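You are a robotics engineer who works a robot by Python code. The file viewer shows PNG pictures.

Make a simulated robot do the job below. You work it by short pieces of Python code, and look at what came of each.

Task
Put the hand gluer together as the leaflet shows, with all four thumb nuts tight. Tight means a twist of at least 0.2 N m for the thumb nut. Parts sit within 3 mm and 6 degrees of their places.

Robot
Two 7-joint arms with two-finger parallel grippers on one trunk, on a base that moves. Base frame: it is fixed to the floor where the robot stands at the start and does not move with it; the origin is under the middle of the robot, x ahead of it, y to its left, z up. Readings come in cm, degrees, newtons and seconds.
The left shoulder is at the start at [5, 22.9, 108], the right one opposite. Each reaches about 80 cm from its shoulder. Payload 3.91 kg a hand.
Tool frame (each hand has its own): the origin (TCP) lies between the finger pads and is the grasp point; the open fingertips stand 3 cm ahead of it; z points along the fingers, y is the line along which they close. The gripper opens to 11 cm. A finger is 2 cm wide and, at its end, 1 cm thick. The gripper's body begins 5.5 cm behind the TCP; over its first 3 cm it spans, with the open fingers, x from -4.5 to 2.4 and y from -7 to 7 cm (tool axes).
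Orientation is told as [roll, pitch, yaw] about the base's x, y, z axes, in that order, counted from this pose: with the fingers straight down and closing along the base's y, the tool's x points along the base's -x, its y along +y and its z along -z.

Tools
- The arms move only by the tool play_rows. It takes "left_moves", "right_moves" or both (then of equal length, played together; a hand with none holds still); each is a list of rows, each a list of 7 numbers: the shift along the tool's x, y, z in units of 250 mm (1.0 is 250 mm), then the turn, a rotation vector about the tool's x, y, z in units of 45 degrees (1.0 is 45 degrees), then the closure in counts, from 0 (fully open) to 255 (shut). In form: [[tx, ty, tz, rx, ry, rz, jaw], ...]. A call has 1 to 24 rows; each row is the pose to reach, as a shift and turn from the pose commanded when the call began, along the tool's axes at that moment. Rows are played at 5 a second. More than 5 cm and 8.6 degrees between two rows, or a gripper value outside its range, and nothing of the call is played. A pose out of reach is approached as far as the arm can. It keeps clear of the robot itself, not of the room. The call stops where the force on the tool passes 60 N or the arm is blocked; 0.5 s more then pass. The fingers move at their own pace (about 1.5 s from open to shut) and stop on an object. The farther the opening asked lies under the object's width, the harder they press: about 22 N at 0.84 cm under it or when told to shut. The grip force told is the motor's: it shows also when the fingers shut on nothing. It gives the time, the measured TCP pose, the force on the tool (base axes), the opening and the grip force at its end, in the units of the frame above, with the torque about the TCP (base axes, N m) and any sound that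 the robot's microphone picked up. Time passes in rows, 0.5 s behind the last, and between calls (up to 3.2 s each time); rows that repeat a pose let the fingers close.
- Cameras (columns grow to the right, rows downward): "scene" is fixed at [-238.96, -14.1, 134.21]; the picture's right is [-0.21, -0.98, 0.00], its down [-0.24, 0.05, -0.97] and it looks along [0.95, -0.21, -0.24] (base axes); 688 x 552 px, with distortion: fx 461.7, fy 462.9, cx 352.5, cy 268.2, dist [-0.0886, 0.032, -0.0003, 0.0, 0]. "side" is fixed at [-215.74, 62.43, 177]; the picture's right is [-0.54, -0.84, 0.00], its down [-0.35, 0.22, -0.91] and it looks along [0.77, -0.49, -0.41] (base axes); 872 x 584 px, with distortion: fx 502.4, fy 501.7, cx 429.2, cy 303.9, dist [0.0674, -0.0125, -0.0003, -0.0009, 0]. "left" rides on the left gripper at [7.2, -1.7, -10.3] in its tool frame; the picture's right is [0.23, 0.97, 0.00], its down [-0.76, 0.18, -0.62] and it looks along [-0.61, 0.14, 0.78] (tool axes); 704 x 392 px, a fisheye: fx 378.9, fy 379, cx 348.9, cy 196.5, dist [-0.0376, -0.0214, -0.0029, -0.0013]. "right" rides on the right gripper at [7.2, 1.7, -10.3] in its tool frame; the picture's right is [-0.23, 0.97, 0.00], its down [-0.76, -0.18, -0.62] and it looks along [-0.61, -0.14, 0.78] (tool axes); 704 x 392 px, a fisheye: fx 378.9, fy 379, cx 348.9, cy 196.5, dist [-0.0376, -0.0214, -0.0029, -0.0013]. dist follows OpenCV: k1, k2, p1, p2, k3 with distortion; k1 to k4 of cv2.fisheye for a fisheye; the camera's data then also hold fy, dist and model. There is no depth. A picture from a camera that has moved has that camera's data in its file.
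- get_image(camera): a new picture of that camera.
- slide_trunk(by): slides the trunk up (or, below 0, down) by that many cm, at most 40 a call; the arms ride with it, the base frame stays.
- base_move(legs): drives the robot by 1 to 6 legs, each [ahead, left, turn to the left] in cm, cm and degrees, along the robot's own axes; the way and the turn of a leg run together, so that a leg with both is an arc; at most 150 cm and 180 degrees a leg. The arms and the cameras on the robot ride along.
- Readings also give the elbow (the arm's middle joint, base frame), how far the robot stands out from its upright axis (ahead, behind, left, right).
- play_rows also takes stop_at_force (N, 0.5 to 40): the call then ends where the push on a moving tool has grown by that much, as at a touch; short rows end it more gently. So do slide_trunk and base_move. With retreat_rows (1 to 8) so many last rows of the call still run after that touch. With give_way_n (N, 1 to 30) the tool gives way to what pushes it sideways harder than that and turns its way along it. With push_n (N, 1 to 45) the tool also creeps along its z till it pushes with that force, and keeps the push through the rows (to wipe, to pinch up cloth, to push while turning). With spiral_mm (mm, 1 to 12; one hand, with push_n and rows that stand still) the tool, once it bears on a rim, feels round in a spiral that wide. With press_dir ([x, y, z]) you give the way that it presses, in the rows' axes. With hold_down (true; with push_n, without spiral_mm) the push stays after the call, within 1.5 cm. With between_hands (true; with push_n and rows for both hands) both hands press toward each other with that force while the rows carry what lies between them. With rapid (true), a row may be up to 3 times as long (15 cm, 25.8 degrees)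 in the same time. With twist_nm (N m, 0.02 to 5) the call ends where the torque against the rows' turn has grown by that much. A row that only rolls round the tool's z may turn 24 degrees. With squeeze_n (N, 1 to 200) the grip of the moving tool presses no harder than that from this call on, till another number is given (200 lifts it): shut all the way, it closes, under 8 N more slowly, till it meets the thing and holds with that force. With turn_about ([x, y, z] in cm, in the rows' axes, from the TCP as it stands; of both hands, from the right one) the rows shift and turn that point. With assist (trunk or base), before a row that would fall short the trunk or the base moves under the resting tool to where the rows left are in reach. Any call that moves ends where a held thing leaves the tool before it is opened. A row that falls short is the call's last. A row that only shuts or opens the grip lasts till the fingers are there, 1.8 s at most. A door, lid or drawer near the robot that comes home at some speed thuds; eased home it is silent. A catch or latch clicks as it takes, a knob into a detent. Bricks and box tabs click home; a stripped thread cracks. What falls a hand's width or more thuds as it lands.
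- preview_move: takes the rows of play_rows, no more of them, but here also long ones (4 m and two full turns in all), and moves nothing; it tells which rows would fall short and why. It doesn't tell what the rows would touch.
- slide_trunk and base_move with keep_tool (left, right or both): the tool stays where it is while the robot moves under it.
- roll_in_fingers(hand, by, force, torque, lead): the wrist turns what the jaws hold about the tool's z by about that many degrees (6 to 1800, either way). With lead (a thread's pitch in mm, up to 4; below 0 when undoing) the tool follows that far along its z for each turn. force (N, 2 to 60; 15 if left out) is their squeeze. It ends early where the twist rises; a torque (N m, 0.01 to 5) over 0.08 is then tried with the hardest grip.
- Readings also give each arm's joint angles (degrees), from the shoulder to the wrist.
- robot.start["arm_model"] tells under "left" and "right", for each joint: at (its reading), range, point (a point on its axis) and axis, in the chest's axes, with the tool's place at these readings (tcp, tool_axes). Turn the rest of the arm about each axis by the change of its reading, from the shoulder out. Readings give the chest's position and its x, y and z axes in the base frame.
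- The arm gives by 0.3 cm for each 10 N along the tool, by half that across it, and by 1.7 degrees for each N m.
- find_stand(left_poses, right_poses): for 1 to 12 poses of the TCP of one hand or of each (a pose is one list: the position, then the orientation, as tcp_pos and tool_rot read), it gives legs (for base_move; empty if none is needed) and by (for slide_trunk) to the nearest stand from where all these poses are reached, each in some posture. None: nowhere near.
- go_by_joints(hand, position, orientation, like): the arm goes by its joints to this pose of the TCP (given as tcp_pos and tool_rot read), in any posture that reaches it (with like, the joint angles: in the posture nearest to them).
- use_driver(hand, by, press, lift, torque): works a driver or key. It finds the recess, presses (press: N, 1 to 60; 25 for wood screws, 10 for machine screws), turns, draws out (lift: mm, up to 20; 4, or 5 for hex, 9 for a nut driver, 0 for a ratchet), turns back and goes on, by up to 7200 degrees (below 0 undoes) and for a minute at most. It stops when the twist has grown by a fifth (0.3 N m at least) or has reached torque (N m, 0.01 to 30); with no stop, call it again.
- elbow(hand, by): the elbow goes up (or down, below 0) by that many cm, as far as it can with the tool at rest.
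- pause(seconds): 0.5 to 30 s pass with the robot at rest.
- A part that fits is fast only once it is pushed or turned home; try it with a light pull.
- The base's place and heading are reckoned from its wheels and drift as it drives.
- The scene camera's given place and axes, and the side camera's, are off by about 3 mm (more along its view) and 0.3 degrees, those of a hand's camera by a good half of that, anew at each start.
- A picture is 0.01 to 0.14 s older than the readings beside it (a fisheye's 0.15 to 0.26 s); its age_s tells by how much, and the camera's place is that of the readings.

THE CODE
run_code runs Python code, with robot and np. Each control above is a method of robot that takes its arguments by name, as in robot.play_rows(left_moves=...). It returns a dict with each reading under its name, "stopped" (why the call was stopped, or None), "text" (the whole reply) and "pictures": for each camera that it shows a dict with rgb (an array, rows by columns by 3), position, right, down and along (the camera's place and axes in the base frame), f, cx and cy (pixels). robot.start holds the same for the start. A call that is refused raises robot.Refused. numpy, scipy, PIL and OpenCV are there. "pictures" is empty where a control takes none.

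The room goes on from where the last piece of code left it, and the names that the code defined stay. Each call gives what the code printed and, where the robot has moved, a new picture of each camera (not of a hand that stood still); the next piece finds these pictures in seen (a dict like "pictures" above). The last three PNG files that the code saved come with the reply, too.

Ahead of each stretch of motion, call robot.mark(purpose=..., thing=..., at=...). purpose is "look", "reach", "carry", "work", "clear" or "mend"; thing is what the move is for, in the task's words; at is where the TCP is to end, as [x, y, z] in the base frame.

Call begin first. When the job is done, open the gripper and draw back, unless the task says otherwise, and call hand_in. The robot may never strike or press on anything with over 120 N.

Request:
begin()

```text
The code runs in /workdir/runs/start0.
time: 0.0
left_tcp_pos: [34.0, 38.91, 109.07]
left_tool_rot: [0.0, -0.1, 0.0]
left_force: [1.0, -0.3, -0.8]
left_moment: [-0.04, -0.02, 0.0]
left_width: 10.97
left_grip_force: 0.1
left_joint angles: [1.9, 118.4, 17.2, 109.0, 123.3, -97.0, 25.0]
left_elbow: [6.37, 50.03, 123.45]
right_tcp_pos: [35.06, 3.5, 108.8]
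right_tool_rot: [-0.1, 0.0, -0.1]
right_force: [0.7, -0.3, 0.8]
right_moment: [0.01, 0.0, 0.01]
right_width: 11.01
right_grip_force: 0.0
right_joint angles: [105.4, 6.4, -69.6, 93.6, -72.2, 110.2, -86.8]
right_elbow: [34.97, -24.34, 116.99]
trunk travel left (down, up): [-30.0, 20.3]
robot x, y, heading: [0.21, 0.13, 0.1]
stands out: [41.2, 29.5, 57.1, 30.3]
chest position: [0.0, -0.11, 107.96]
chest axes: [[1.0, 0.0, 0.0], [0.0, 1.0, 0.0], [0.0, 0.0, 1.0]]
at 0 s; pictures: scene, right, left, side
```

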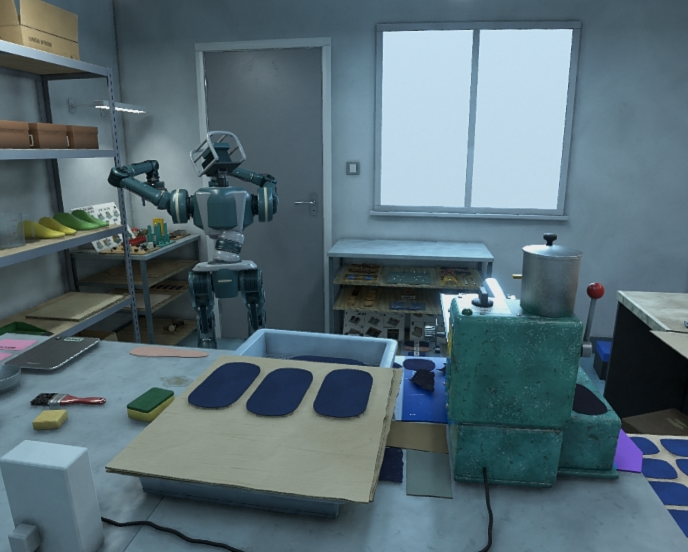

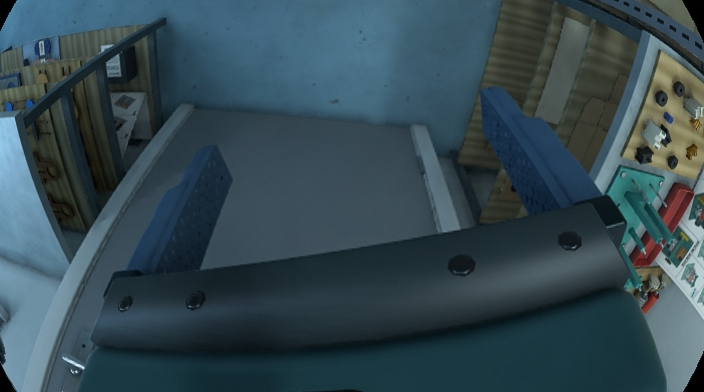

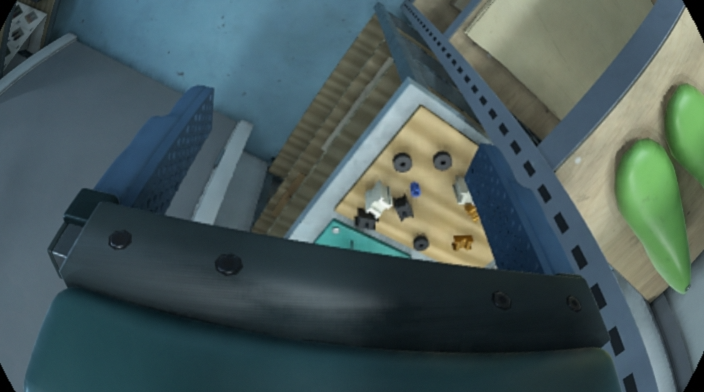

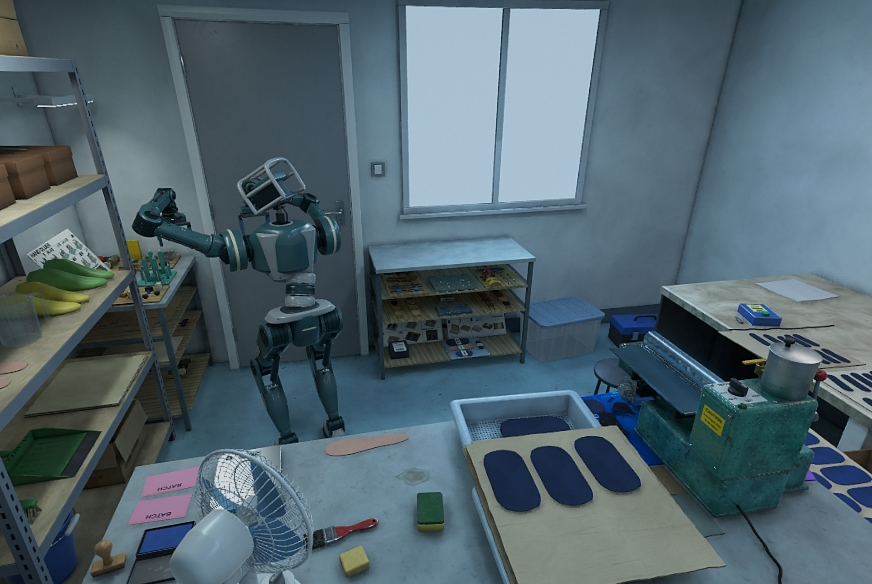

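```python
import numpy as np, cv2, json
from PIL import Image
S=robot.start
print(S.keys())
for k,v in S.items():
    if k not in('pictures','text'): print(k,v)
for k,p in S['pictures'].items():
    print(k,{a:(b if a!='rgb' else b.shape) for a,b in p.items()})
def crop(p,box,sc,name):
    im=Image.fromarray(p['rgb'] if isinstance(p,dict) else p).crop(box)
    im=im.resize((int(im.width*sc),int(im.height*sc)),Image.BICUBIC); im.save(name)
crop(S['pictures']['scene'],(40,160,230,350),5,'a.png')
crop(S['pictures']['side'],(0,190,240,440),4,'b.png')
crop(S['pictures']['right'],(560,0,704,392),3,'c.png')
print([m for m in dir(robot) if not m.startswith('_')])
```

```text
dict_keys(['stopped', 'text', 'time', 'left_tcp_pos', 'left_tool_rot', 'left_force', 'left_moment', 'left_width', 'left_grip_force', 'left_joint angles', 'left_elbow', 'right_tcp_pos', 'right_tool_rot', 'right_force', 'right_moment', 'right_width', 'right_grip_force', 'right_joint angles', 'right_elbow', 'trunk travel left (down, up)', 'robot x, y, heading', 'stands out', 'chest position', 'chest axes', 'pictures', 'arm_model'])
stopped None
time 0.0
left_tcp_pos [34.0, 38.91, 109.07]
left_tool_rot [0.0, -0.1, 0.0]
left_force [1.0, -0.3, -0.8]
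left_moment [-0.04, -0.02, 0.0]
left_width 10.97
left_grip_force 0.1
left_joint angles [1.9, 118.4, 17.2, 109.0, 123.3, -97.0, 25.0]
left_elbow [6.37, 50.03, 123.45]
right_tcp_pos [35.06, 3.5, 108.8]
right_tool_rot [-0.1, 0.0, -0.1]
right_force [0.7, -0.3, 0.8]
right_moment [0.01, 0.0, 0.01]
right_width 11.01
right_grip_force 0.0
right_joint angles [105.4, 6.4, -69.6, 93.6, -72.2, 110.2, -86.8]
right_elbow [34.97, -24.34, 116.99]
trunk travel left (down, up) [-30.0, 20.3]
robot x, y, heading [0.21, 0.13, 0.1]
stands out [41.2, 29.5, 57.1, 30.3]
chest position [0.0, -0.11, 107.96]
chest axes [[1.0, 0.0, 0.0], [0.0, 1.0, 0.0], [0.0, 0.0, 1.0]]
arm_model {'left': {'at': [1.93, 118.4, 17.21, 108.97, 123.29, -97.0, 24.99], 'range': [[-66.0, 170.0], [-23.0, 147.0], [-147.0, 147.0], [2.0, 144.0], [-164.0, 164.0], [-115.0, 115.0], [-172.0, 172.0]], 'point': [[5.0, 16.46, 0.0], [5.0, 22.9, 0.0], [4.85, 31.08, 4.42], [6.39, 49.89, 15.32], [15.62, 47.44, 17.58], [33.97, 38.89, 20.07], [33.97, 38.89, 14.57]], 'axis': [[0.0, -1.0, 0.0], [0.9994, 0.0, 0.0337], [0.0161, -0.8796, -0.4754], [0.324, 0.4544, -0.8298], [-0.8997, 0.4191, -0.1218], [-0.4222, -0.9065, 0.0002], [0.0001, 0.0001, 1.0]], 'slides': [False, False, False, False, False, False, False], 'tcp': [33.97, 38.88, 1.07], 'tool_axes': [[-1.0, -0.0003, 0.0001], [-0.0003, 1.0, -0.0001], [-0.0001, -0.0001, -1.0]]}, 'right': {'at': [105.4, 6.39, -69.64, 93.6, -72.24, 110.23, -86.82], 'range': [[-66.0, 170.0], [-23.0, 147.0], [-147.0, 147.0], [2.0, 144.0], [-164.0, 164.0], [-115.0, 115.0], [-172.0, 172.0]], 'point': [[5.0, -16.46, 0.0], [5.0, -22.9, 0.0], [13.91, -23.93, 2.45], [34.72, -24.48, 8.91], [36.13, -15.6, 12.8], [35.07, 3.52, 19.85], [35.07, 3.52, 14.35]], 'axis': [[0.0, -1.0, 0.0], [0.2656, 0.0, -0.9641], [0.9581, -0.1112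, 0.264], [-0.2863, -0.3457, 0.8936], [-0.0521, 0.9369, 0.3457], [-0.9985, -0.0555, 0.0], [0.0, -0.0001, -1.0]], 'slides': [False, False, False, False, False, False, False], 'tcp': [35.07, 3.52, 0.85], 'tool_axes': [[-1.0, 0.0, 0.0], [0.0, 1.0, -0.0001], [0.0, -0.0001, -1.0]]}}
scene {'position': array([-238.96,  -14.1 ,  134.21]), 'right': array([-0.2141, -0.9768,  0.    ]), 'down': array([-0.2372,  0.052 , -0.9701]), 'along': array([ 0.9476, -0.2077, -0.2428]), 'f': 461.7, 'cx': 352.5, 'cy': 268.2, 'fy': 462.9, 'dist': array([-0.0886,  0.032 , -0.0003,  0.    ,  0.    ]), 'model': 'radial', 'age_s': 0.065, 'rgb': (552, 688, 3)}
right {'position': array([ 27.87,   5.3 , 119.29]), 'right': array([2.265e-01, 9.741e-01, 8.000e-04]), 'down': array([ 0.7619, -0.1777,  0.6228]), 'along': array([ 0.6068, -0.1404, -0.7823]), 'f': 378.9, 'cx': 348.9, 'cy': 196.5, 'fy': 379.0, 'dist': array([-0.0376, -0.0214, -0.0029, -0.0013]), 'model': 'fisheye', 'age_s': 0.224, 'rgb': (392, 704, 3)}
left {'position': array([ 26.8 ,  37.27, 119.23]), 'right': array([-2.273e-01,  9.739e-01, -2.000e-04]), 'down': array([0.7604, 0.1776, 0.6247]), 'along': array([ 0.6084,  0.1419, -0.7808]), 'f': 378.9, 'cx': 348.9, 'cy': 196.5, 'fy': 379.0, 'dist': array([-0.0376, -0.0214, -0.0029, -0.0013]), 'model': 'fisheye', 'age_s': 0.249, 'rgb': (392, 704, 3)}
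side {'position': array([-215.74,   62.43,  177.  ]), 'right': array([-0.5391, -0.8423,  0.    ]), 'down': array([-0.3489,  0.2233, -0.9102]), 'along': array([ 0.7666, -0.4907, -0.4142]), 'f': 502.4, 'cx': 429.2, 'cy': 303.9, 'fy': 501.7, 'dist': array([ 0.0674, -0.0125, -0.0003, -0.0009,  0.    ]), 'model': 'radial', 'age_s': 0.067, 'rgb': (584, 872, 3)}
['Refused', 'start']
at 0 s; pictures: a.png, b.png, c.png
```

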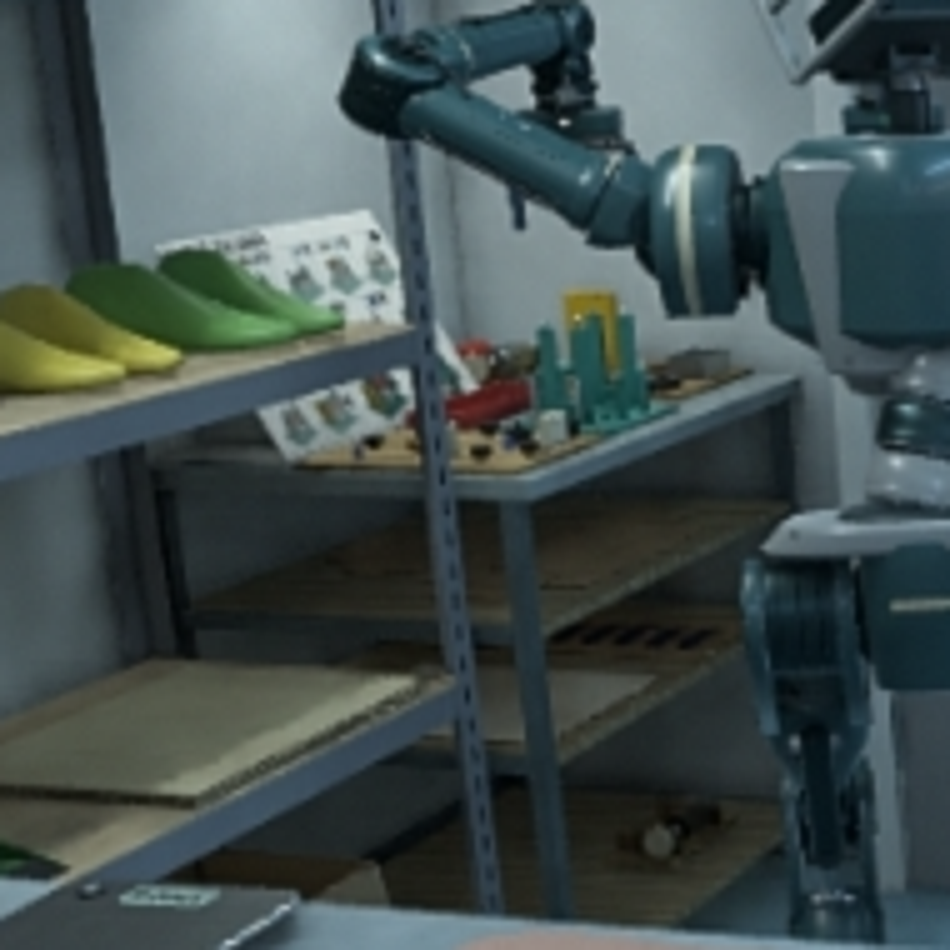

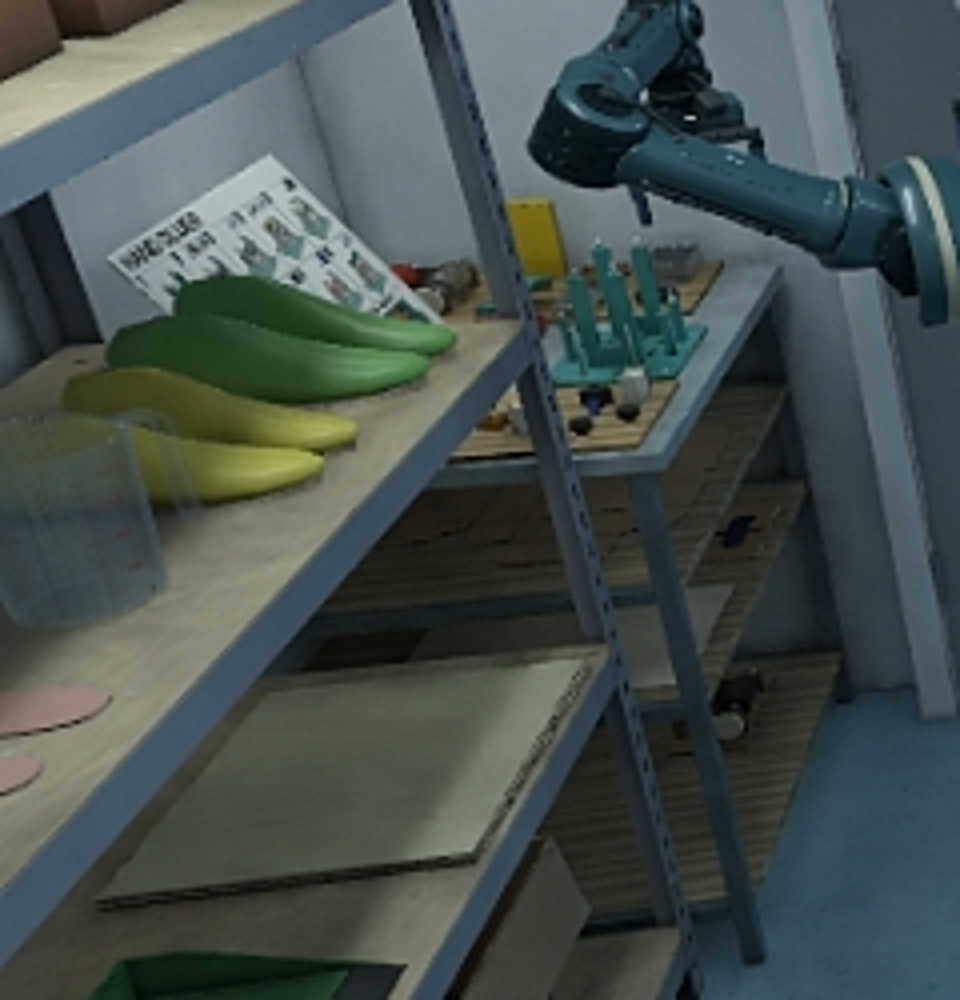

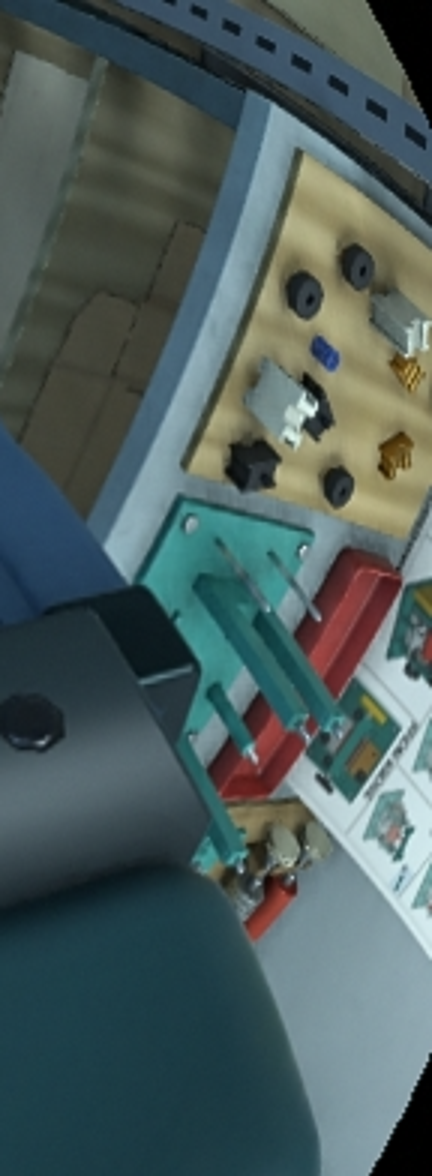

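```python
from scipy.spatial.transform import Rotation as Rot
def ray(p,uv):
    K=np.array([[p['f'],0,p['cx']],[0,p['fy'],p['cy']],[0,0,1.]])
    pts=np.array(uv,float).reshape(-1,1,2)
    if p['model']=='fisheye':
        x=(pts[:,0,0]-p['cx'])/p['f']; y=(pts[:,0,1]-p['cy'])/p['fy']
        rd=np.hypot(x,y); th=rd.copy(); k=p['dist']
        for _ in range(30):
            f=th*(1+k[0]*th**2+k[1]*th**4+k[2]*th**6+k[3]*th**8)-rd
            df=1+3*k[0]*th**2+5*k[1]*th**4+7*k[2]*th**6+9*k[3]*th**8
            th-=f/df
        s=np.sin(th)/np.maximum(rd,1e-9)
        d=np.stack([x*s,y*s,np.cos(th)],1)
    else:
        n=cv2.undistortPoints(pts,K,np.array(p['dist'],float)).reshape(-1,2)
        d=np.c_[n,np.ones(len(n))]
    M=np.stack([p['right'],p['down'],p['along']],1)
    d=d@M.T; d/=np.linalg.norm(d,axis=1,keepdims=True)
    return d[0] if np.ndim(uv)==1 else d
def proj(p,X):
    X=np.array(X,float); one=X.ndim==1; X=X.reshape(-1,3)
    M=np.stack([p['right'],p['down'],p['along']],1)
    c=(X-p['position'])@M
    if p['model']=='fisheye':
        r=np.hypot(c[:,0],c[:,1]); th=np.arctan2(r,c[:,2]); k=p['dist']
        rd=th*(1+k[0]*th**2+k[1]*th**4+k[2]*th**6+k[3]*th**8)
        s=rd/np.maximum(r,1e-9)
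        uv=np.stack([p['cx']+p['f']*c[:,0]*s,p['cy']+p['fy']*c[:,1]*s],1)
        uv[th>1.25]=-1e4
    else:
        K=np.array([[p['f'],0,p['cx']],[0,p['fy'],p['cy']],[0,0,1.]])
        uv=cv2.projectPoints(c.reshape(-1,1,3),np.zeros(3),np.zeros(3),K,np.array(p['dist'],float))[0].reshape(-1,2)
    return uv[0] if one else uv
def onz(p,uv,z):
    d=ray(p,uv); o=np.array(p['position'])
    if d.ndim==1: return o+d*(z-o[2])/d[2]
    return o+d*((z-o[2])/d[:,2])[:,None]
def tri(obs):
    A=np.zeros((3,3));b=np.zeros(3)
    for p,uv in obs:
        d=ray(p,uv);P=np.eye(3)-np.outer(d,d);A+=P;b+=P@p['position']
    X=np.linalg.solve(A,b)
    return X,[np.round(proj(p,X)-np.array(uv),1) for p,uv in obs]
P0=S['pictures']
np.set_printoptions(precision=2,suppress=True,linewidth=160)
print('table near corner',tri([(P0['scene'],(40+530/5,160+478/5)),(P0['side'],(668/4,190+455/4)),(P0['left'],(414,83)),(P0['right'],(560+268/3,97/3))]))
print('table far corner',tri([(P0['scene'],(40+800/5,160+376/5)),(P0['side'],(783/4,190+266/4))]))
print('board corner',tri([(P0['left'],(421,106)),(P0['right'],(560+302/3,150/3))]))
print('board corner2',tri([(P0['left'],(336,209)),(P0['right'],(560+185/3,470/3))]))
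print('nut',tri([(P0['left'],(402,162)),(P0['right'],(560+306/3,295/3))]))
print('leaflet TL',tri([(P0['scene'],(40+156/5,160+244/5)),(P0['side'],(108/4,190+258/4))]))
print('leaflet TR',tri([(P0['scene'],(40+370/5,160+210/5)),(P0['side'],(270/4,190+154/4))]))
print('shelf corner',tri([(P0['scene'],(40+418/5,160+325/5)),(P0['side'],(522/4,190+320/4))]))
crop(P0['left'],(300,60,560,300),4,'a.png')
```

```text
table near corner (array([41.16, 48.41, 75.94]), [array([0.5, 1.2]), array([-1.6, -1.5]), array([-2.9, -2.5]), array([ 0.8, -0.2])])
table far corner (array([103.08,  23.85,  76.82]), [array([-0.2,  0.4]), array([ 0.2, -0.5])])
board corner (array([43.75, 50.37, 76.96]), [array([ 0.1, -0.1]), array([0.1, 0.1])])
board corner2 (array([62.92, 43.71, 76.57]), [array([-0.1,  0.7]), array([-0.1, -0.6])])
nut (array([51.42, 50.06, 78.57]), [array([-0. ,  0.4]), array([-0. , -0.3])])
leaflet TL (array([ 59.52,  93.32, 103.14]), [array([-0.4,  0.7]), array([ 0.5, -1.1])])
leaflet TR (array([ 99.2 ,  79.14, 102.86]), [array([-0.2,  0.4]), array([ 0.2, -0.6])])
shelf corner (array([38.91, 58.66, 95.35]), [array([-0.1,  0.2]), array([ 0.1, -0.3])])
at 0 s; pictures: a.png
```

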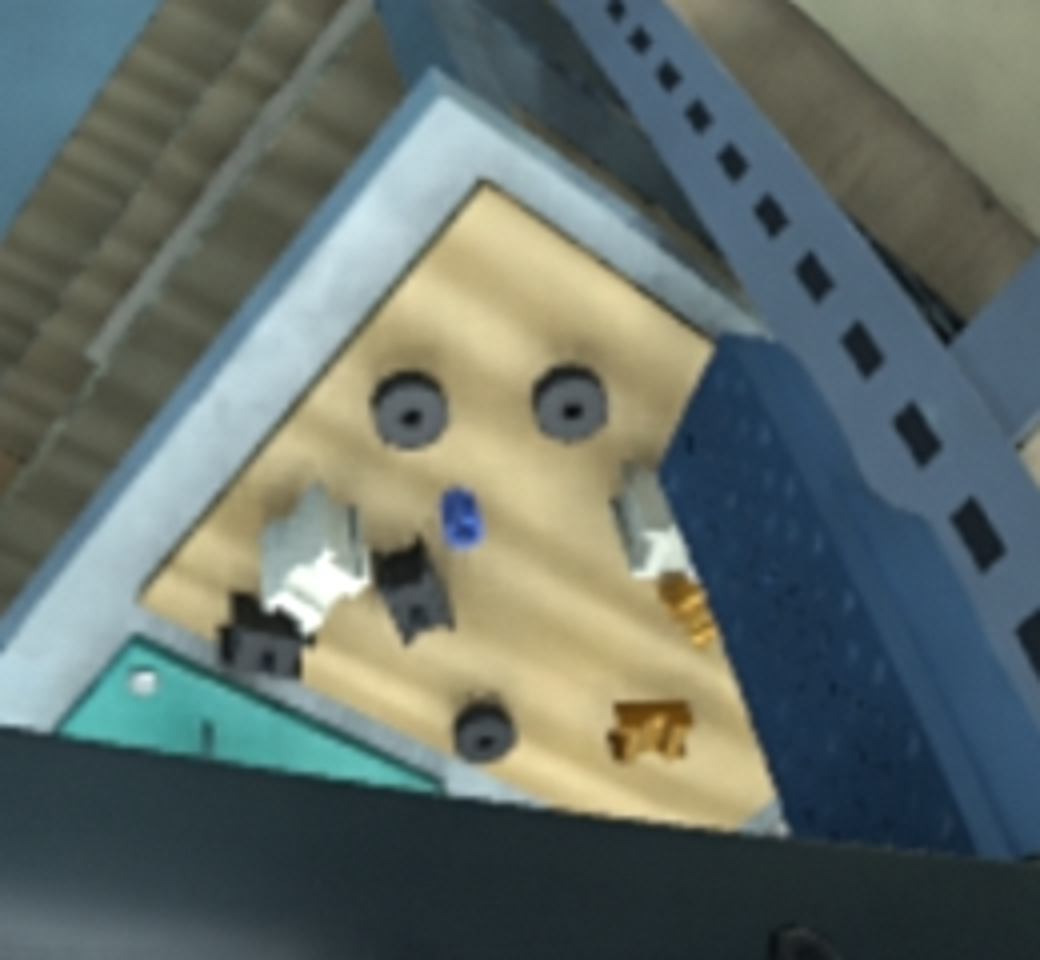

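```python
def uvz(X,a=-20):
    a=np.radians(a);X=np.array(X);return np.array([X[0]*np.cos(a)+X[1]*np.sin(a),-X[0]*np.sin(a)+X[1]*np.cos(a),X[2]])
sd=P0['side']
for n,uv in dict(doorL=(235,369),doorR=(368,355),tleg=(189,430),tlegfar=(211,365),shelfpost=(173,440),t2legL=(383,379),t2legR=(523,364),footL=(288,445),footR=(333,436)).items():
    X=onz(sd,uv,0);print(n,X,uvz(X))
# top-down views at table height from the hand cameras
def topview(p,z,c,size,sc,a=-20):
    # image with u to the right, v up ; c=(u,v) centre
    n=(int(size[0]*sc),int(size[1]*sc))
    uu,vv=np.meshgrid(c[0]+(np.arange(n[0])-n[0]/2)/sc,c[1]-(np.arange(n[1])-n[1]/2)/sc)
    ar=np.radians(a)
    X=np.stack([uu*np.cos(ar)-vv*np.sin(ar),uu*np.sin(ar)+vv*np.cos(ar),np.full_like(uu,z)],-1).reshape(-1,3)
    m=proj(p,X).reshape(n[1],n[0],2).astype(np.float32)
    return cv2.remap(p['rgb'],m[...,0],m[...,1],cv2.INTER_CUBIC)
a=topview(P0['right'],76.5,(60,80),(100,70),10);b=topview(P0['left'],76.5,(60,80),(100,70),10)
Image.fromarray(np.vstack([a,b])).save('a.png')
crop(P0['side'],(130,130,400,460),3.5,'b.png')
```

```text
doorL [93.51 15.7   0.  ] [82.5  46.74  0.  ]
doorR [ 62.53 -65.27   0.  ] [ 81.08 -39.95   0.  ]
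tleg [42.86 51.22  0.  ] [22.75 62.79  0.  ]
tlegfar [107.27  27.59   0.  ] [91.37 62.61  0.  ]
shelfpost [38.64 59.49  0.  ] [15.97 69.12  0.  ]
t2legL [ 30.03 -59.85   0.  ] [ 48.69 -45.97   0.  ]
t2legR [  -4.35 -147.72    0.  ] [  46.43 -140.3     0.  ]
footL [ 1.5  10.89  0.  ] [-2.32 10.75  0.  ]
footR [ -4.65 -11.45   0.  ] [ -0.45 -12.35   0.  ]
at 0 s; pictures: a.png, b.png
```

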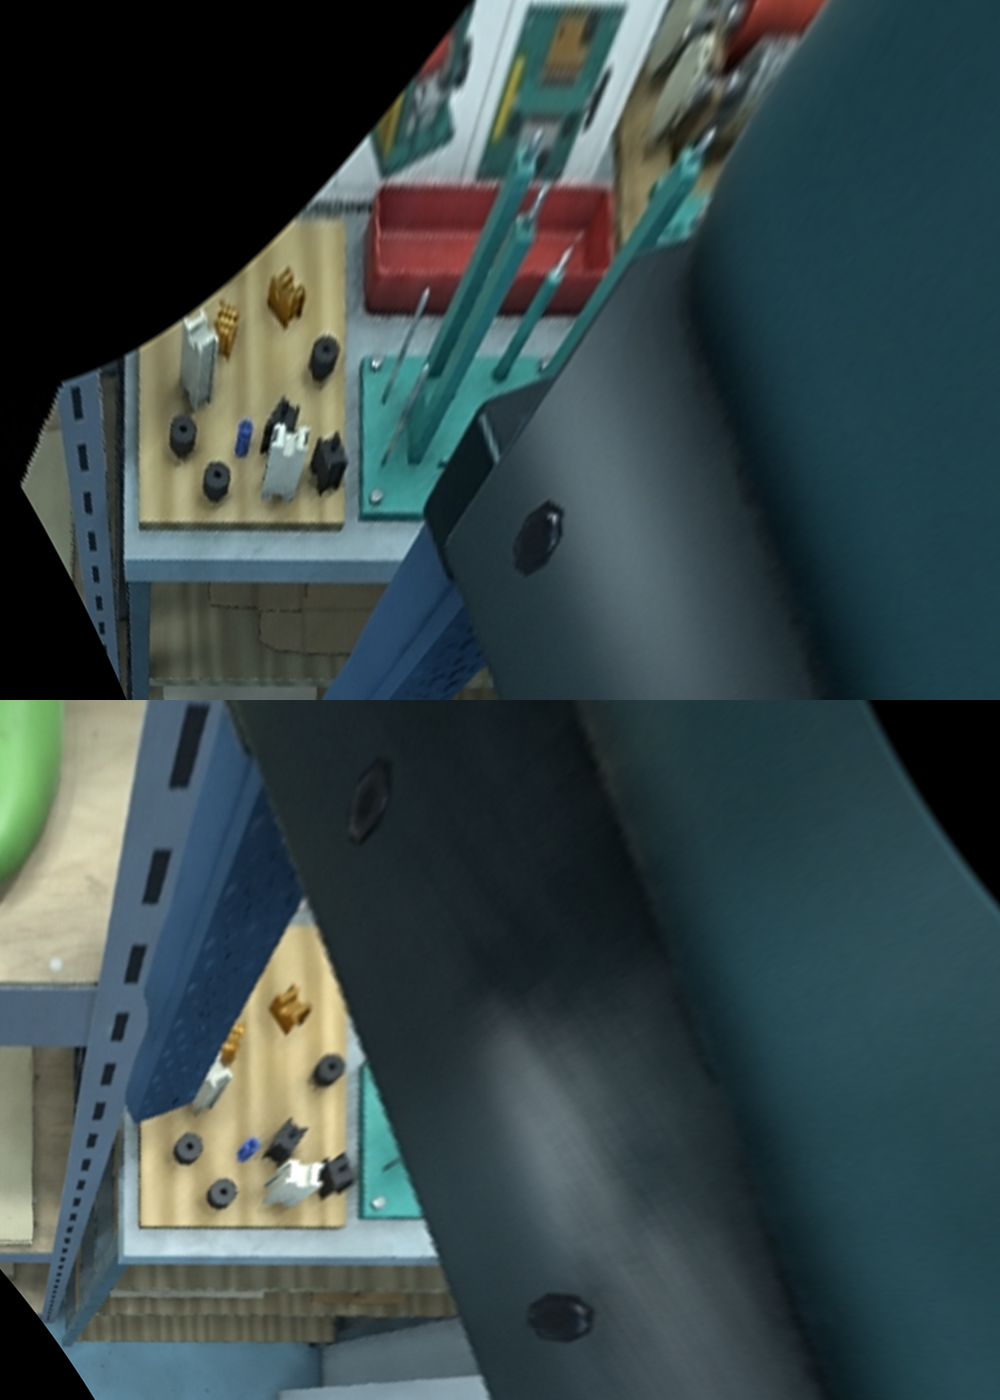

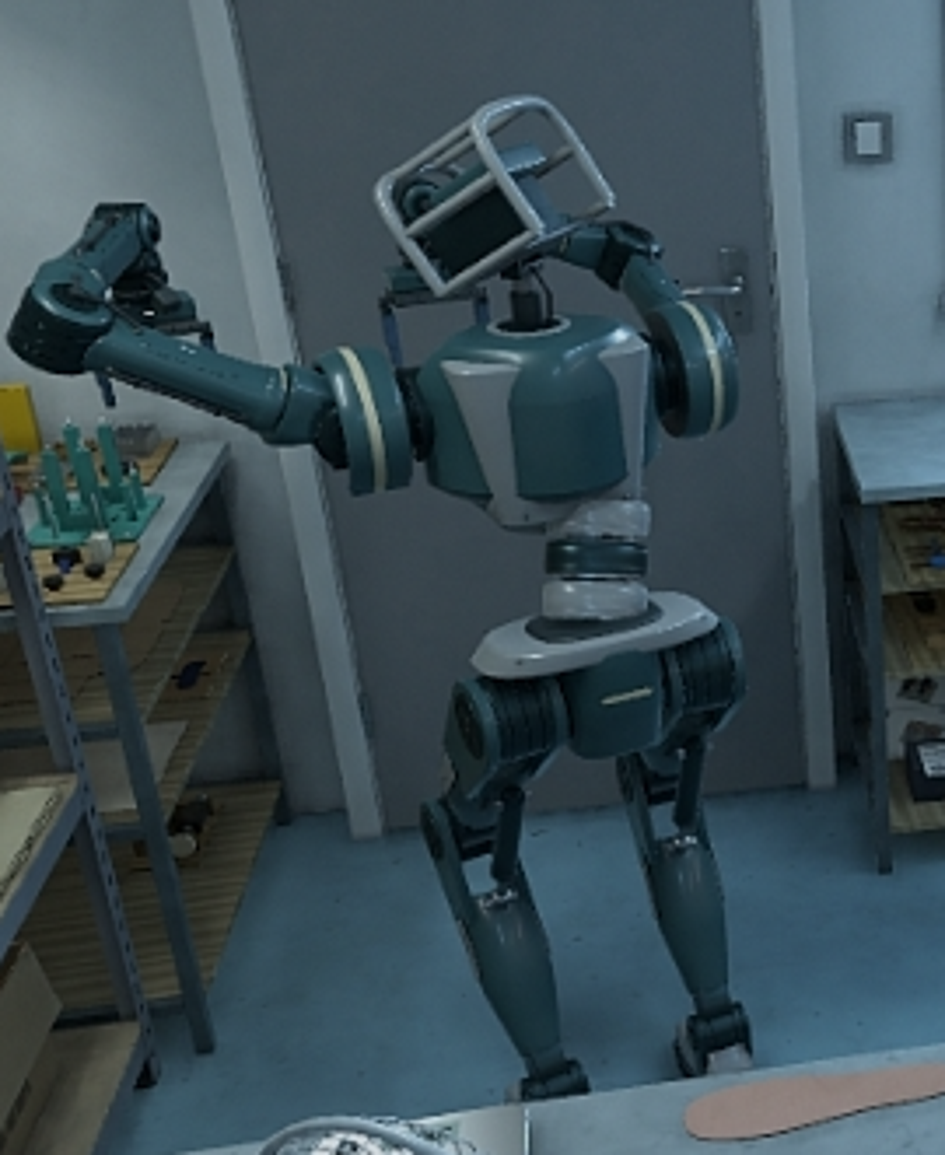

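```python
pr=P0['right'];pl=P0['left']
for n,uv in dict(d1=(195,108),d2=(412,125),f1=(426,125),w1=(440,152),w2=(456,152),fr=(183,104),fr2=(195,105)).items():
    X=onz(pr,uv,0);print(n,uvz(X))
for n,uv in dict(f1=(238,121),f2=(252,123),w=(265,160),fr=(72,35)).items():
    X=onz(pl,uv,0);print('L',n,uvz(X))
sc=P0['scene']
print('handle',[uvz(tri([(sc,(296,203)),(sd,(325,213))])[0]),tri([(sc,(296,203)),(sd,(325,213))])[1]])
print('shelf2',uvz(tri([(sc,(113,151)),(sd,(107,177))])[0]),tri([(sc,(113,151)),(sd,(107,177))])[1])
print('lamp',uvz(tri([(sc,(145,111)),(sd,(92,103))])[0]),tri([(sc,(145,111)),(sd,(92,103))])[1])
print('post top', uvz(tri([(sd,(600/4,190+240/4)),(pr,(560+335/3,730/3))])[0]))
AM=S['arm_model']
def fk(hand,q,full=False):
    m=AM[hand];R=np.eye(3);t=np.zeros(3);pts=[];axs=[]
    for i in range(7):
        a=np.array(m['axis'][i]);a=a/np.linalg.norm(a);p=np.array(m['point'][i])
        pts.append(R@p+t);axs.append(R@a)
        Ri=Rot.from_rotvec(a*np.radians(q[i]-m['at'][i])).as_matrix()
        t=t+R@(p-Ri@p);R=R@Ri
    T=R@np.array(m['tcp'])+t;Rt=R@np.array(m['tool_axes']).T
    return (T,Rt,np.array(pts),np.array(axs)) if full else (T,Rt)
for h in('left','right'):
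    T,Rt,pts,axs=fk(h,[0]*7,True);print(h,T,'\n',Rt,'\n',pts,'\n',axs)
crop(sc,(40,60,350,350),3.4,'a.png')
r=robot.preview_move(left_moves=[[0,-0.8,0,0,0,0,0]]);print(r['text'])
```

```text
d1 [ 84.37 -34.74   0.  ]
d2 [83.54 44.5   0.  ]
f1 [82.77 49.58  0.  ]
w1 [93.23 57.6  -0.  ]
w2 [92.3  63.89  0.  ]
fr [ 82.9  -39.58   0.  ]
fr2 [ 83.13 -34.65   0.  ]
L f1 [84.97 43.51  0.  ]
L f2 [83.01 48.46  0.  ]
L w [94.9  59.73  0.  ]
L fr [ 83.85 -38.3    0.  ]
handle [array([ 72.22, -19.09, 102.99]), [array([ 0.3, -0.5]), array([-0.2,  0.5])]]
shelf2 [ 11.06  65.99 136.81] [array([ 0.3, -0.6]), array([-0.3,  0.8])]
lamp [ 75.87  85.04 162.03] [array([-0.6,  1.2]), array([ 0.7, -1.9])]
post top [48.9  68.51 93.33]
left [  5.    22.89 -80.01] 
 [[-1.  0.  0.]
 [ 0.  1.  0.]
 [-0.  0. -1.]] 
 [[  5.    16.46   0.  ]
 [  5.    22.9    0.  ]
 [  5.    22.9   -9.3 ]
 [  7.    22.9  -31.  ]
 [  4.99  22.9  -40.61]
 [  5.    22.9  -61.01]
 [  5.    22.9  -66.51]] 
 [[ 0. -1.  0.]
 [ 1.  0.  0.]
 [ 0. -0.  1.]
 [-0. -1. -0.]
 [-0. -0.  1.]
 [-0. -1. -0.]
 [-0. -0.  1.]]
right [  5.01 -22.89 -80.  ] 
 [[-1. -0.  0.]
 [-0.  1.  0.]
 [-0.  0. -1.]] 
 [[  5.   -16.46   0.  ]
 [  5.   -22.9    0.  ]
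 [  5.   -22.9   -9.3 ]
 [  7.   -22.9  -31.  ]
 [  5.   -22.9  -40.59]
 [  5.01 -22.89 -61.  ]
 [  5.01 -22.89 -66.5 ]] 
 [[ 0. -1.  0.]
 [-1.  0. -0.]
 [ 0.  0. -1.]
 [ 0. -1. -0.]
 [ 0.  0. -1.]
 [ 0. -1. -0.]
 [ 0.  0. -1.]]
every row is in reach
at 0 s; pictures: scene, side, a.png
```

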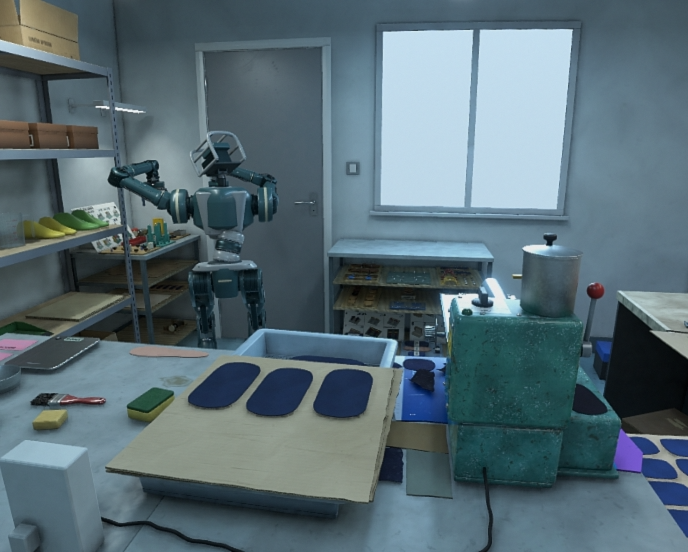

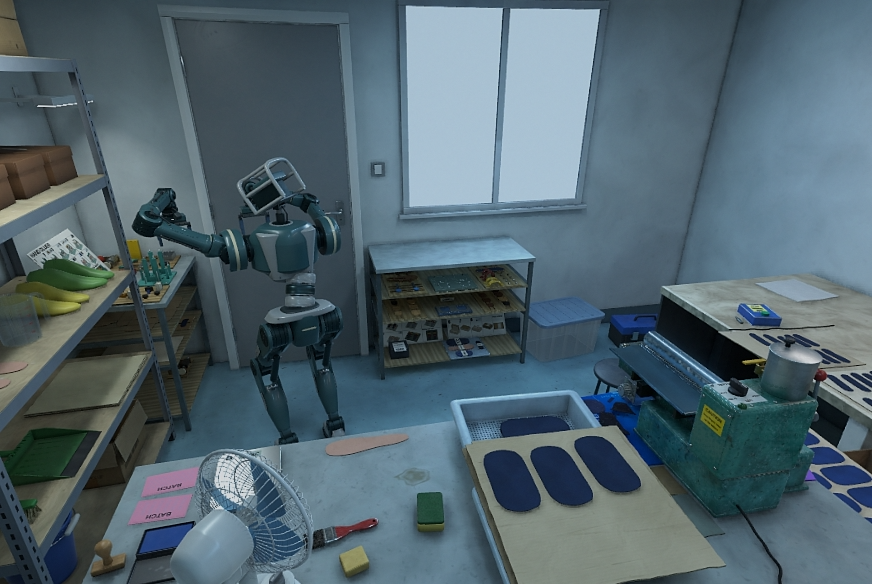

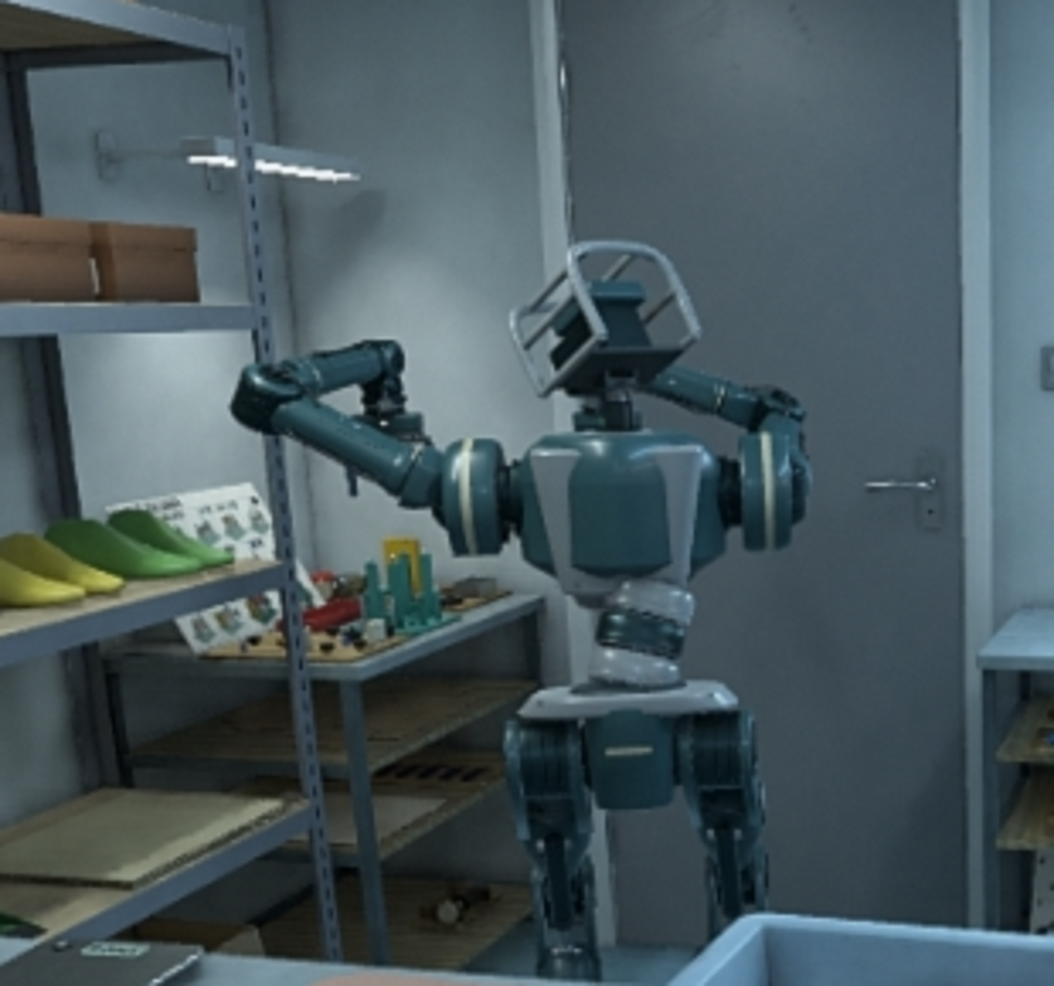

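```python
from scipy.optimize import least_squares
A0=-20.0
def Rz(a): return Rot.from_euler('z',a,degrees=True).as_matrix()
def Rx(a): return Rot.from_euler('x',a,degrees=True).as_matrix()
def Ry(a): return Rot.from_euler('y',a,degrees=True).as_matrix()
R0=np.diag([-1.,1,-1])
def rpy2R(r): return Rot.from_euler('xyz',r,degrees=True).as_matrix()@R0
def R2rpy(R): return Rot.from_matrix(R@R0.T).as_euler('xyz',degrees=True)
def swivel(hand,pts):
    s,e,w=pts[1],pts[3],pts[5];n=(w-s)/np.linalg.norm(w-s)
    d=np.array([0,0,-1.]);d=d-n*(d@n);d/=np.linalg.norm(d)
    o=np.cross(n,d)*(1 if hand=='left' else -1)
    return np.degrees(np.arctan2((e-s)@o,(e-s)@d))
def ik(hand,T,R,sw,q0=None):
    rg=np.array(AM[hand]['range'],float)
    if q0 is None: q0=[30,25,0,70,0,-90,0]
    q0=np.clip(q0,rg[:,0]+.1,rg[:,1]-.1)
    def f(q):
        t,r,pts,_=fk(hand,q,True)
        return np.r_[t-T,Rot.from_matrix(r@R.T).as_rotvec()*30,(swivel(hand,pts)-sw)*0.02]
    s=least_squares(f,q0,bounds=(rg[:,0],rg[:,1]))
    t,r,pts,_=fk(hand,s.x,True)
    return s.x,np.linalg.norm(s.fun[:6]),swivel(hand,pts),pts
for h in('left','right'): print(h,'swivel now',swivel(h,fk(h,AM[h]['at'],True)[2]))
u0,v0,zc=42,29,126
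def toC(u,v,z): return np.array([v-v0,u0-u,z-zc])
def fromC(p): return np.array([u0-p[1],v0+p[0],p[2]+zc])
for h,pts_ in(('left',[(27,68,79),(30,85,79),(52,70,85),(52,70,100),(52,70,108),(33,64,108)]),('right',[(80,68,79),(85,88,79),(88,66,79),(55,70,85),(55,70,100),(55,70,108),(66,62,108),(30,70,80)])):
    for P in pts_:
        for sw in(10,45):
            q,e,s,pp=ik(h,toC(*P),R0,sw)
            print(h,P,np.round(q),round(e,2),round(s),'elbow',fromC(pp[3]))
```

```text
left swivel now 103.95315042878399
right swivel now 85.94863102482603
left (27, 68, 79) [  7.   6. -20.  93.   8. -98.  21.] 0.0 10 elbow [16.74 39.83 95.58]
left (27, 68, 79) [ 22.  26. -49.  93.  33. -89.  45.] 0.0 45 elbow [  6.74  45.87 100.09]
left (30, 85, 79) [ 44.  -5. -18.  36.   9. -80.  15.] 0.0 10 elbow [ 22.6   56.73 105.12]
left (30, 85, 79) [ 50.   3. -51.  36.  40. -76.  25.] 0.0 45 elbow [ 18.82  58.57 106.99]
left (52, 70, 85) [ 30. -18. -44.  65.   9. -99.  48.] 0.0 10 elbow [ 29.96  49.69 101.48]
left (52, 70, 85) [ 46.  -8. -71.  65.  40. -91.  65.] 0.0 45 elbow [ 25.27  56.26 105.23]
left (52, 70, 100) [  50.  -12.  -56.   80.   39. -115.   67.] 0.05 35 elbow [ 26.92  57.84 107.68]
left (52, 70, 100) [  56.   -8.  -63.   80.   48. -110.   72.] 0.0 45 elbow [ 25.28  59.74 109.74]
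left (52, 70, 108) [  67.   -8.  -62.   82.   60. -115.   78.] 0.06 52 elbow [ 25.4   62.42 115.15]
left (52, 70, 108) [  67.   -8.  -62.   82.   61. -115.   78.] 0.01 52 elbow [ 25.38  62.44 115.2 ]
left (33, 64, 108) [  64.   28.  -61.  122.   78. -115.   85.] 0.05 62 elbow [  5.89  59.71 114.63]
left (33, 64, 108) [  64.   28.  -61.  122.   78. -115.   85.] 0.02 63 elbow [  5.89  59.73 114.67]
right (80, 68, 79) [  7.  10.  17.  88.   8. -98. -17.] 0.0 10 elbow [71.05 39.37 96.02]
right (80, 68, 79) [  5.  34.  -9.  88.  34. -89.   6.] 0.0 45 elbow [ 82.04  38.1  100.42]
right (85, 88, 79) [  66.   16.  147.    7. -137.  -59.  -23.] 2.56 10 elbow [ 74.62  60.11 112.26]
right (85, 88, 79) [  66.   20. -147.    8.  154.  -58.  -19.] 2.56 45 elbow [ 74.62  60.11 112.26]
right (88, 66, 79) [  8.  14.  28.  83.   8. -96. -29.] 0.0 10 elbow [73.15 39.9  96.64]
right (88, 66, 79) [  1.  35.   4.  83.  35. -88.  -7.] 0.0 45 elbow [ 82.99  36.5  100.87]
right (55, 70, 85) [  14.    4.  -22.   97.    9. -108.   23.] 0.0 10 elbow [66.25 43.19 96.36]
right (55, 70, 85) [ 29.  25. -50.  97.  38. -98.  48.] 0.0 45 elbow [ 76.53  49.17 101.51]
right (55, 70, 100) [  45.   28.  -49.  111.   56. -115.   60.] 0.05 50 elbow [ 78.22  54.89 107.26]
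right (55, 70, 100) [  46.   28.  -49.  111.   57. -115.   60.] 0.01 50 elbow [ 78.24  54.92 107.31]
right (55, 70, 108) [  63.   32.  -56.  112.   75. -115.   70.] 0.05 61 elbow [ 80.04  58.68 114.73]
right (55, 70, 108) [  63.   32.  -56.  112.   75. -115.   70.] 0.02 61 elbow [ 80.04  58.7  114.77]
right (66, 62, 108) [  47.   56.  -38.  133.   82. -115.   65.] 0.05 64 elbow [ 89.84  48.53 114.52]
right (66, 62, 108) [  47.   56.  -38.  133.   82. -115.   65.] 0.02 64 elbow [ 89.85  48.55 114.56]
right (30, 70, 80) [ 31. -22. -46.  50.   9. -87.  48.] 0.0 10 elbow [ 52.12  49.96 102.61]
right (30, 70, 80) [ 45. -14. -74.  50.  39. -81.  62.] 0.0 45 elbow [ 55.35  55.13 105.33]
at 0 s; pictures: none, as the robot has not moved
```

```python
u0,v0,zc=39,31,126
def Rtool(yaw=0,pitch=0,roll=0): # relative to heading; pitch>0 = fingers forward
    return Rz(yaw)@Ry(-pitch)@Rx(roll)@R0
cand={'left':((33,64,110),Rtool(-5,30),25),'right':((57,66,106),Rtool(0,10),35)}
QQ={}
for h,(P,R,sw) in cand.items():
    q,e,s,pp=ik(h,toC(*P),R,sw);QQ[h]=q
    print(h,np.round(q),round(e,2),round(s),'elbow',fromC(pp[3]),'wrist',fromC(pp[5]),toC(*P),R2rpy(R))
# sweep test
body=[]
for h in QQ:
    T,R,pp,_=fk(h,QQ[h],True)
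    body+= [(pp[1],8),(pp[3],7),(pp[5],7),(T,9)]
body+=[(np.array([-21,0,0]),10)]
def sweep(legs,start=(0.15,0.2,20.1)):
    u,v,hd=start;mn=[1e9]*3
    for a,l,t in legs:
        N=50
        for i in range(N):
            h=np.radians(hd+t/N/2);u+=(a*np.cos(h)-l*np.sin(h))/N;v+=(a*np.sin(h)+l*np.cos(h))/N;hd+=t/N
            for p,r in body:
                x=u+p[0]*np.cos(np.radians(hd))-p[1]*np.sin(np.radians(hd));y=v+p[0]*np.sin(np.radians(hd))+p[1]*np.cos(np.radians(hd))
                mn[0]=min(mn[0],np.hypot(max(82.8-x,0),max(y-49.5,0))-r)
                mn[1]=min(mn[1],np.hypot(max(x-17,0),max(68-y,0))-r)
                mn[2]=min(mn[2],np.hypot(x-76,y+25)-r-8)
        print('  at',round(u,1),round(v,1),round(hd,1))
    return np.round(mn,1)
def legto(start,end):
    t=end[2]-start[2];d=np.array(end[:2])-start[:2];h=np.radians(start[2]+t/2)
    k=1 if abs(t)<1e-6 else np.radians(t/2)/np.sin(np.radians(t/2))
    return [round(k*(d[0]*np.cos(h)+d[1]*np.sin(h)),1),round(k*(-d[0]*np.sin(h)+d[1]*np.cos(h)),1),round(t,1)]
st=(0.15,0.2,20.1)
L1=[legto(st,(39,31,90))];print(L1,sweep(L1))
L2=[legto(st,(33,10,80)),legto((33,10,80),(39,31,90))];print(L2,sweep(L2))
```

```text
left [  70.   24.  -73.  140.   53. -115.   95.] 0.07 70 elbow [  5.09  63.55 116.8 ] wrist [ 32.12  54.58 126.43] [ 33   6 -16] [ -0. -30.  -5.]
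right [  47.   44.  -46.  135.   64. -115.   70.] 0.03 59 elbow [ 82.35  53.99 111.06] wrist [ 57.02  62.7  124.7 ] [ 35 -18 -20] [  0. -10.   0.]
  at 39.0 31.0 90.0
[[np.float64(50.6), np.float64(-15.1), 69.9]] [-7.  -2.6  3.7]
  at 33.0 10.0 80.0
  at 39.1 31.0 90.0
[[np.float64(30.0), np.float64(-19.8), 59.9], [np.float64(21.5), np.float64(-4.2), 10]] [-6.6 -2.6  2.6]
at 0 s; pictures: none, as the robot has not moved
```

```python
def clear(hand,pp,frm):
    # min clearance of upper arm / forearm to door block, wall, rack
    P=[frm(p) for p in (pp[1],pp[3],pp[5])];m=1e9
    for a,b in((P[0],P[1]),(P[1],P[2])):
        for t in np.linspace(0,1,12):
            x,y,z=a+(b-a)*t;r=5.5
            m=min(m,np.hypot(max(82.8-x,0),max(y-49.5,0))-r,93-x-r,np.hypot(max(x-17,0),max(68-y,0))-r)
    return m
def scan(hand,P,R,sws=(0,20,40,60,80,100,120,140,160)):
    out=[];q=None
    for sw in sws:
        best=None
        for q0 in([q] if q is not None else [])+[[30,25,0,70,0,-90,0] if sw<90 else [120,40,-100,80,120,-80,60]]:
            qq,e,s,pp=ik(hand,toC(*P),R,sw,q0)
            if e<0.1 and abs(s-sw)<2: best=(qq,pp);q=qq;break
        out.append('   .' if best is None else '%4.0f'%clear(hand,best[1],fromC))
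    return ''.join(out)
for (u0,v0,zc) in((39,28,127),(39,28,110),(34,30,127)):
    print(u0,v0,zc)
    for h,pts_ in(('left',[(27,68,79),(30,85,79),(52,70,100),(64,70,100)]),('right',[(80,68,79),(80,68,95),(82,85,82),(55,70,85),(55,70,100),(55,70,108),(64,70,100)])):
        for P in pts_: print('  ',h.ljust(5),str(P).ljust(14),scan(h,P,R0))
```

```text
39 28 127
   left  (27, 68, 79)      4   3   2   1  -1  -2  -3   .   .
   left  (30, 85, 79)      3   3   3   3   3   3   3   3   3
   left  (52, 70, 100)     .  13   8   4   3   3   5   8   .
   left  (64, 70, 100)     .   .   .   .   .   .   .   .   .
   right (80, 68, 79)      6   2  -1  -5  -6  -6  -6  -4   .
   right (80, 68, 95)      .   .  -4  -6  -6  -6  -6   .   .
   right (82, 85, 82)      .   .   .   .   .   .   .   .   .
   right (55, 70, 85)     15  10   4  -0   0   3   6  10   .
   right (55, 70, 100)     .   .   .   0  -0   1   3   7   .
   right (55, 70, 108)     .   .   .   2   0   0   2   5   .
   right (64, 70, 100)     .   .   .  -6  -6  -5  -3   .   .
39 28 110
   left  (27, 68, 79)      .   .   1  -1  -2  -2  -3  -2   .
   left  (30, 85, 79)      3  -0  -3  -5  -6  -6  -5  -4   .
   left  (52, 70, 100)     .   .   .   5   3   3   5   8  13
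   left  (64, 70, 100)     .   .   .   .   .   .   .   .   .
   right (80, 68, 79)      .   .  -5  -6  -6  -6  -6   .   .
   right (80, 68, 95)      .   .   .   .  -6  -6   .   .   .
   right (82, 85, 82)      5   4   1  -1  -1  -1  -0   2   .
   right (55, 70, 85)      .   .   .   1  -0   1   3   7   .
   right (55, 70, 100)     .   .   .   .   1  -0  -0   3   .
   right (55, 70, 108)     .   .   .   .   2  -0  -1   3   .
   right (64, 70, 100)     .   .   .   .  -5  -6  -6   .   .
34 30 127
   left  (27, 68, 79)      4   2   1  -1  -2  -3  -4   .   .
   left  (30, 85, 79)      1  -0  -1  -1  -2  -2  -2  -1   .
   left  (52, 70, 100)     .   .   7   4   2   2   4   .   .
   left  (64, 70, 100)     .   .   .   .   .   .   .   .   .
   right (80, 68, 79)      7   4   1  -2  -5  -6  -6  -3   .
   right (80, 68, 95)      .   .  -1  -5  -6  -6   .   .   .
   right (82, 85, 82)      .   .   .   .   .   .   .   .   .
   right (55, 70, 85)     20  13   7   2   0   3   7   .   .
   right (55, 70, 100)     .   .   .   0  -1   1   4   .   .
   right (55, 70, 108)     .   .   .   2   0   0   2   .   .
   right (64, 70, 100)     .   .   .  -4  -6  -6  -3   .   .
at 0 s; pictures: none, as the robot has not moved
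```

```python
u0,v0,zc=40,28,127
cand={'left':((31,70,103),Rtool(-10,32),15),'right':((59,66,104),Rtool(0,32),5)}
for h,(P,R,sw) in cand.items():
    q,e,s,pp=ik(h,toC(*P),R,sw);QQ[h]=q
    print(h,np.round(q),round(e,2),round(s),'elbow',fromC(pp[3]),'wrist',fromC(pp[5]),toC(*P),R2rpy(R))
body=[]
for h in QQ:
    T,R,pp,_=fk(h,QQ[h],True)
    body+= [(pp[1],8),(pp[3],7),(pp[5],7),(T,8)]
body+=[(np.array([-21,0,0]),10)]
L1=[legto(st,(u0,v0,90))];print(L1,sweep(L1))
for mid in((30,8,75),(28,10,70),(30,12,75)):
    L2=[legto(st,mid),legto(mid,(u0,v0,90))];print(L2,sweep(L2))
```

```text
left [  18.    6.  -31.  127.    3. -110.   24.] 0.0 15 elbow [14.64 44.23 98.14] wrist [ 29.24  60.08 119.11] [ 42   9 -24] [ -0. -32. -10.]
right [   6.    4.  -11.  141.   -2. -115.   11.] 0.0 5 elbow [64.48 38.26 96.42] wrist [ 59.    55.93 120.11] [ 38 -19 -23] [  0. -32.   0.]
  at 40.0 28.0 90.0
[[np.float64(48.6), np.float64(-17.8), 69.9]] [11.3  6.  22.1]
  at 30.0 8.0 75.0
  at 39.9 28.0 90.0
[[np.float64(26.9), np.float64(-17.4), 54.9], [np.float64(21.2), np.float64(-7.3), 15]] [11.4  5.9 20.9]
  at 28.0 10.0 70.0
  at 40.0 28.0 90.0
[[np.float64(27.5), np.float64(-13.2), 49.9], [np.float64(19.9), np.float64(-8.7), 20]] [11.3  6.  22.6]
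  at 30.0 12.0 75.0
  at 39.9 28.0 90.0
[[np.float64(30.0), np.float64(-14.6), 54.9], [np.float64(17.2), np.float64(-7.8), 15]] [11.4  5.9 22.6]
at 0 s; pictures: none, as the robot has not moved
```

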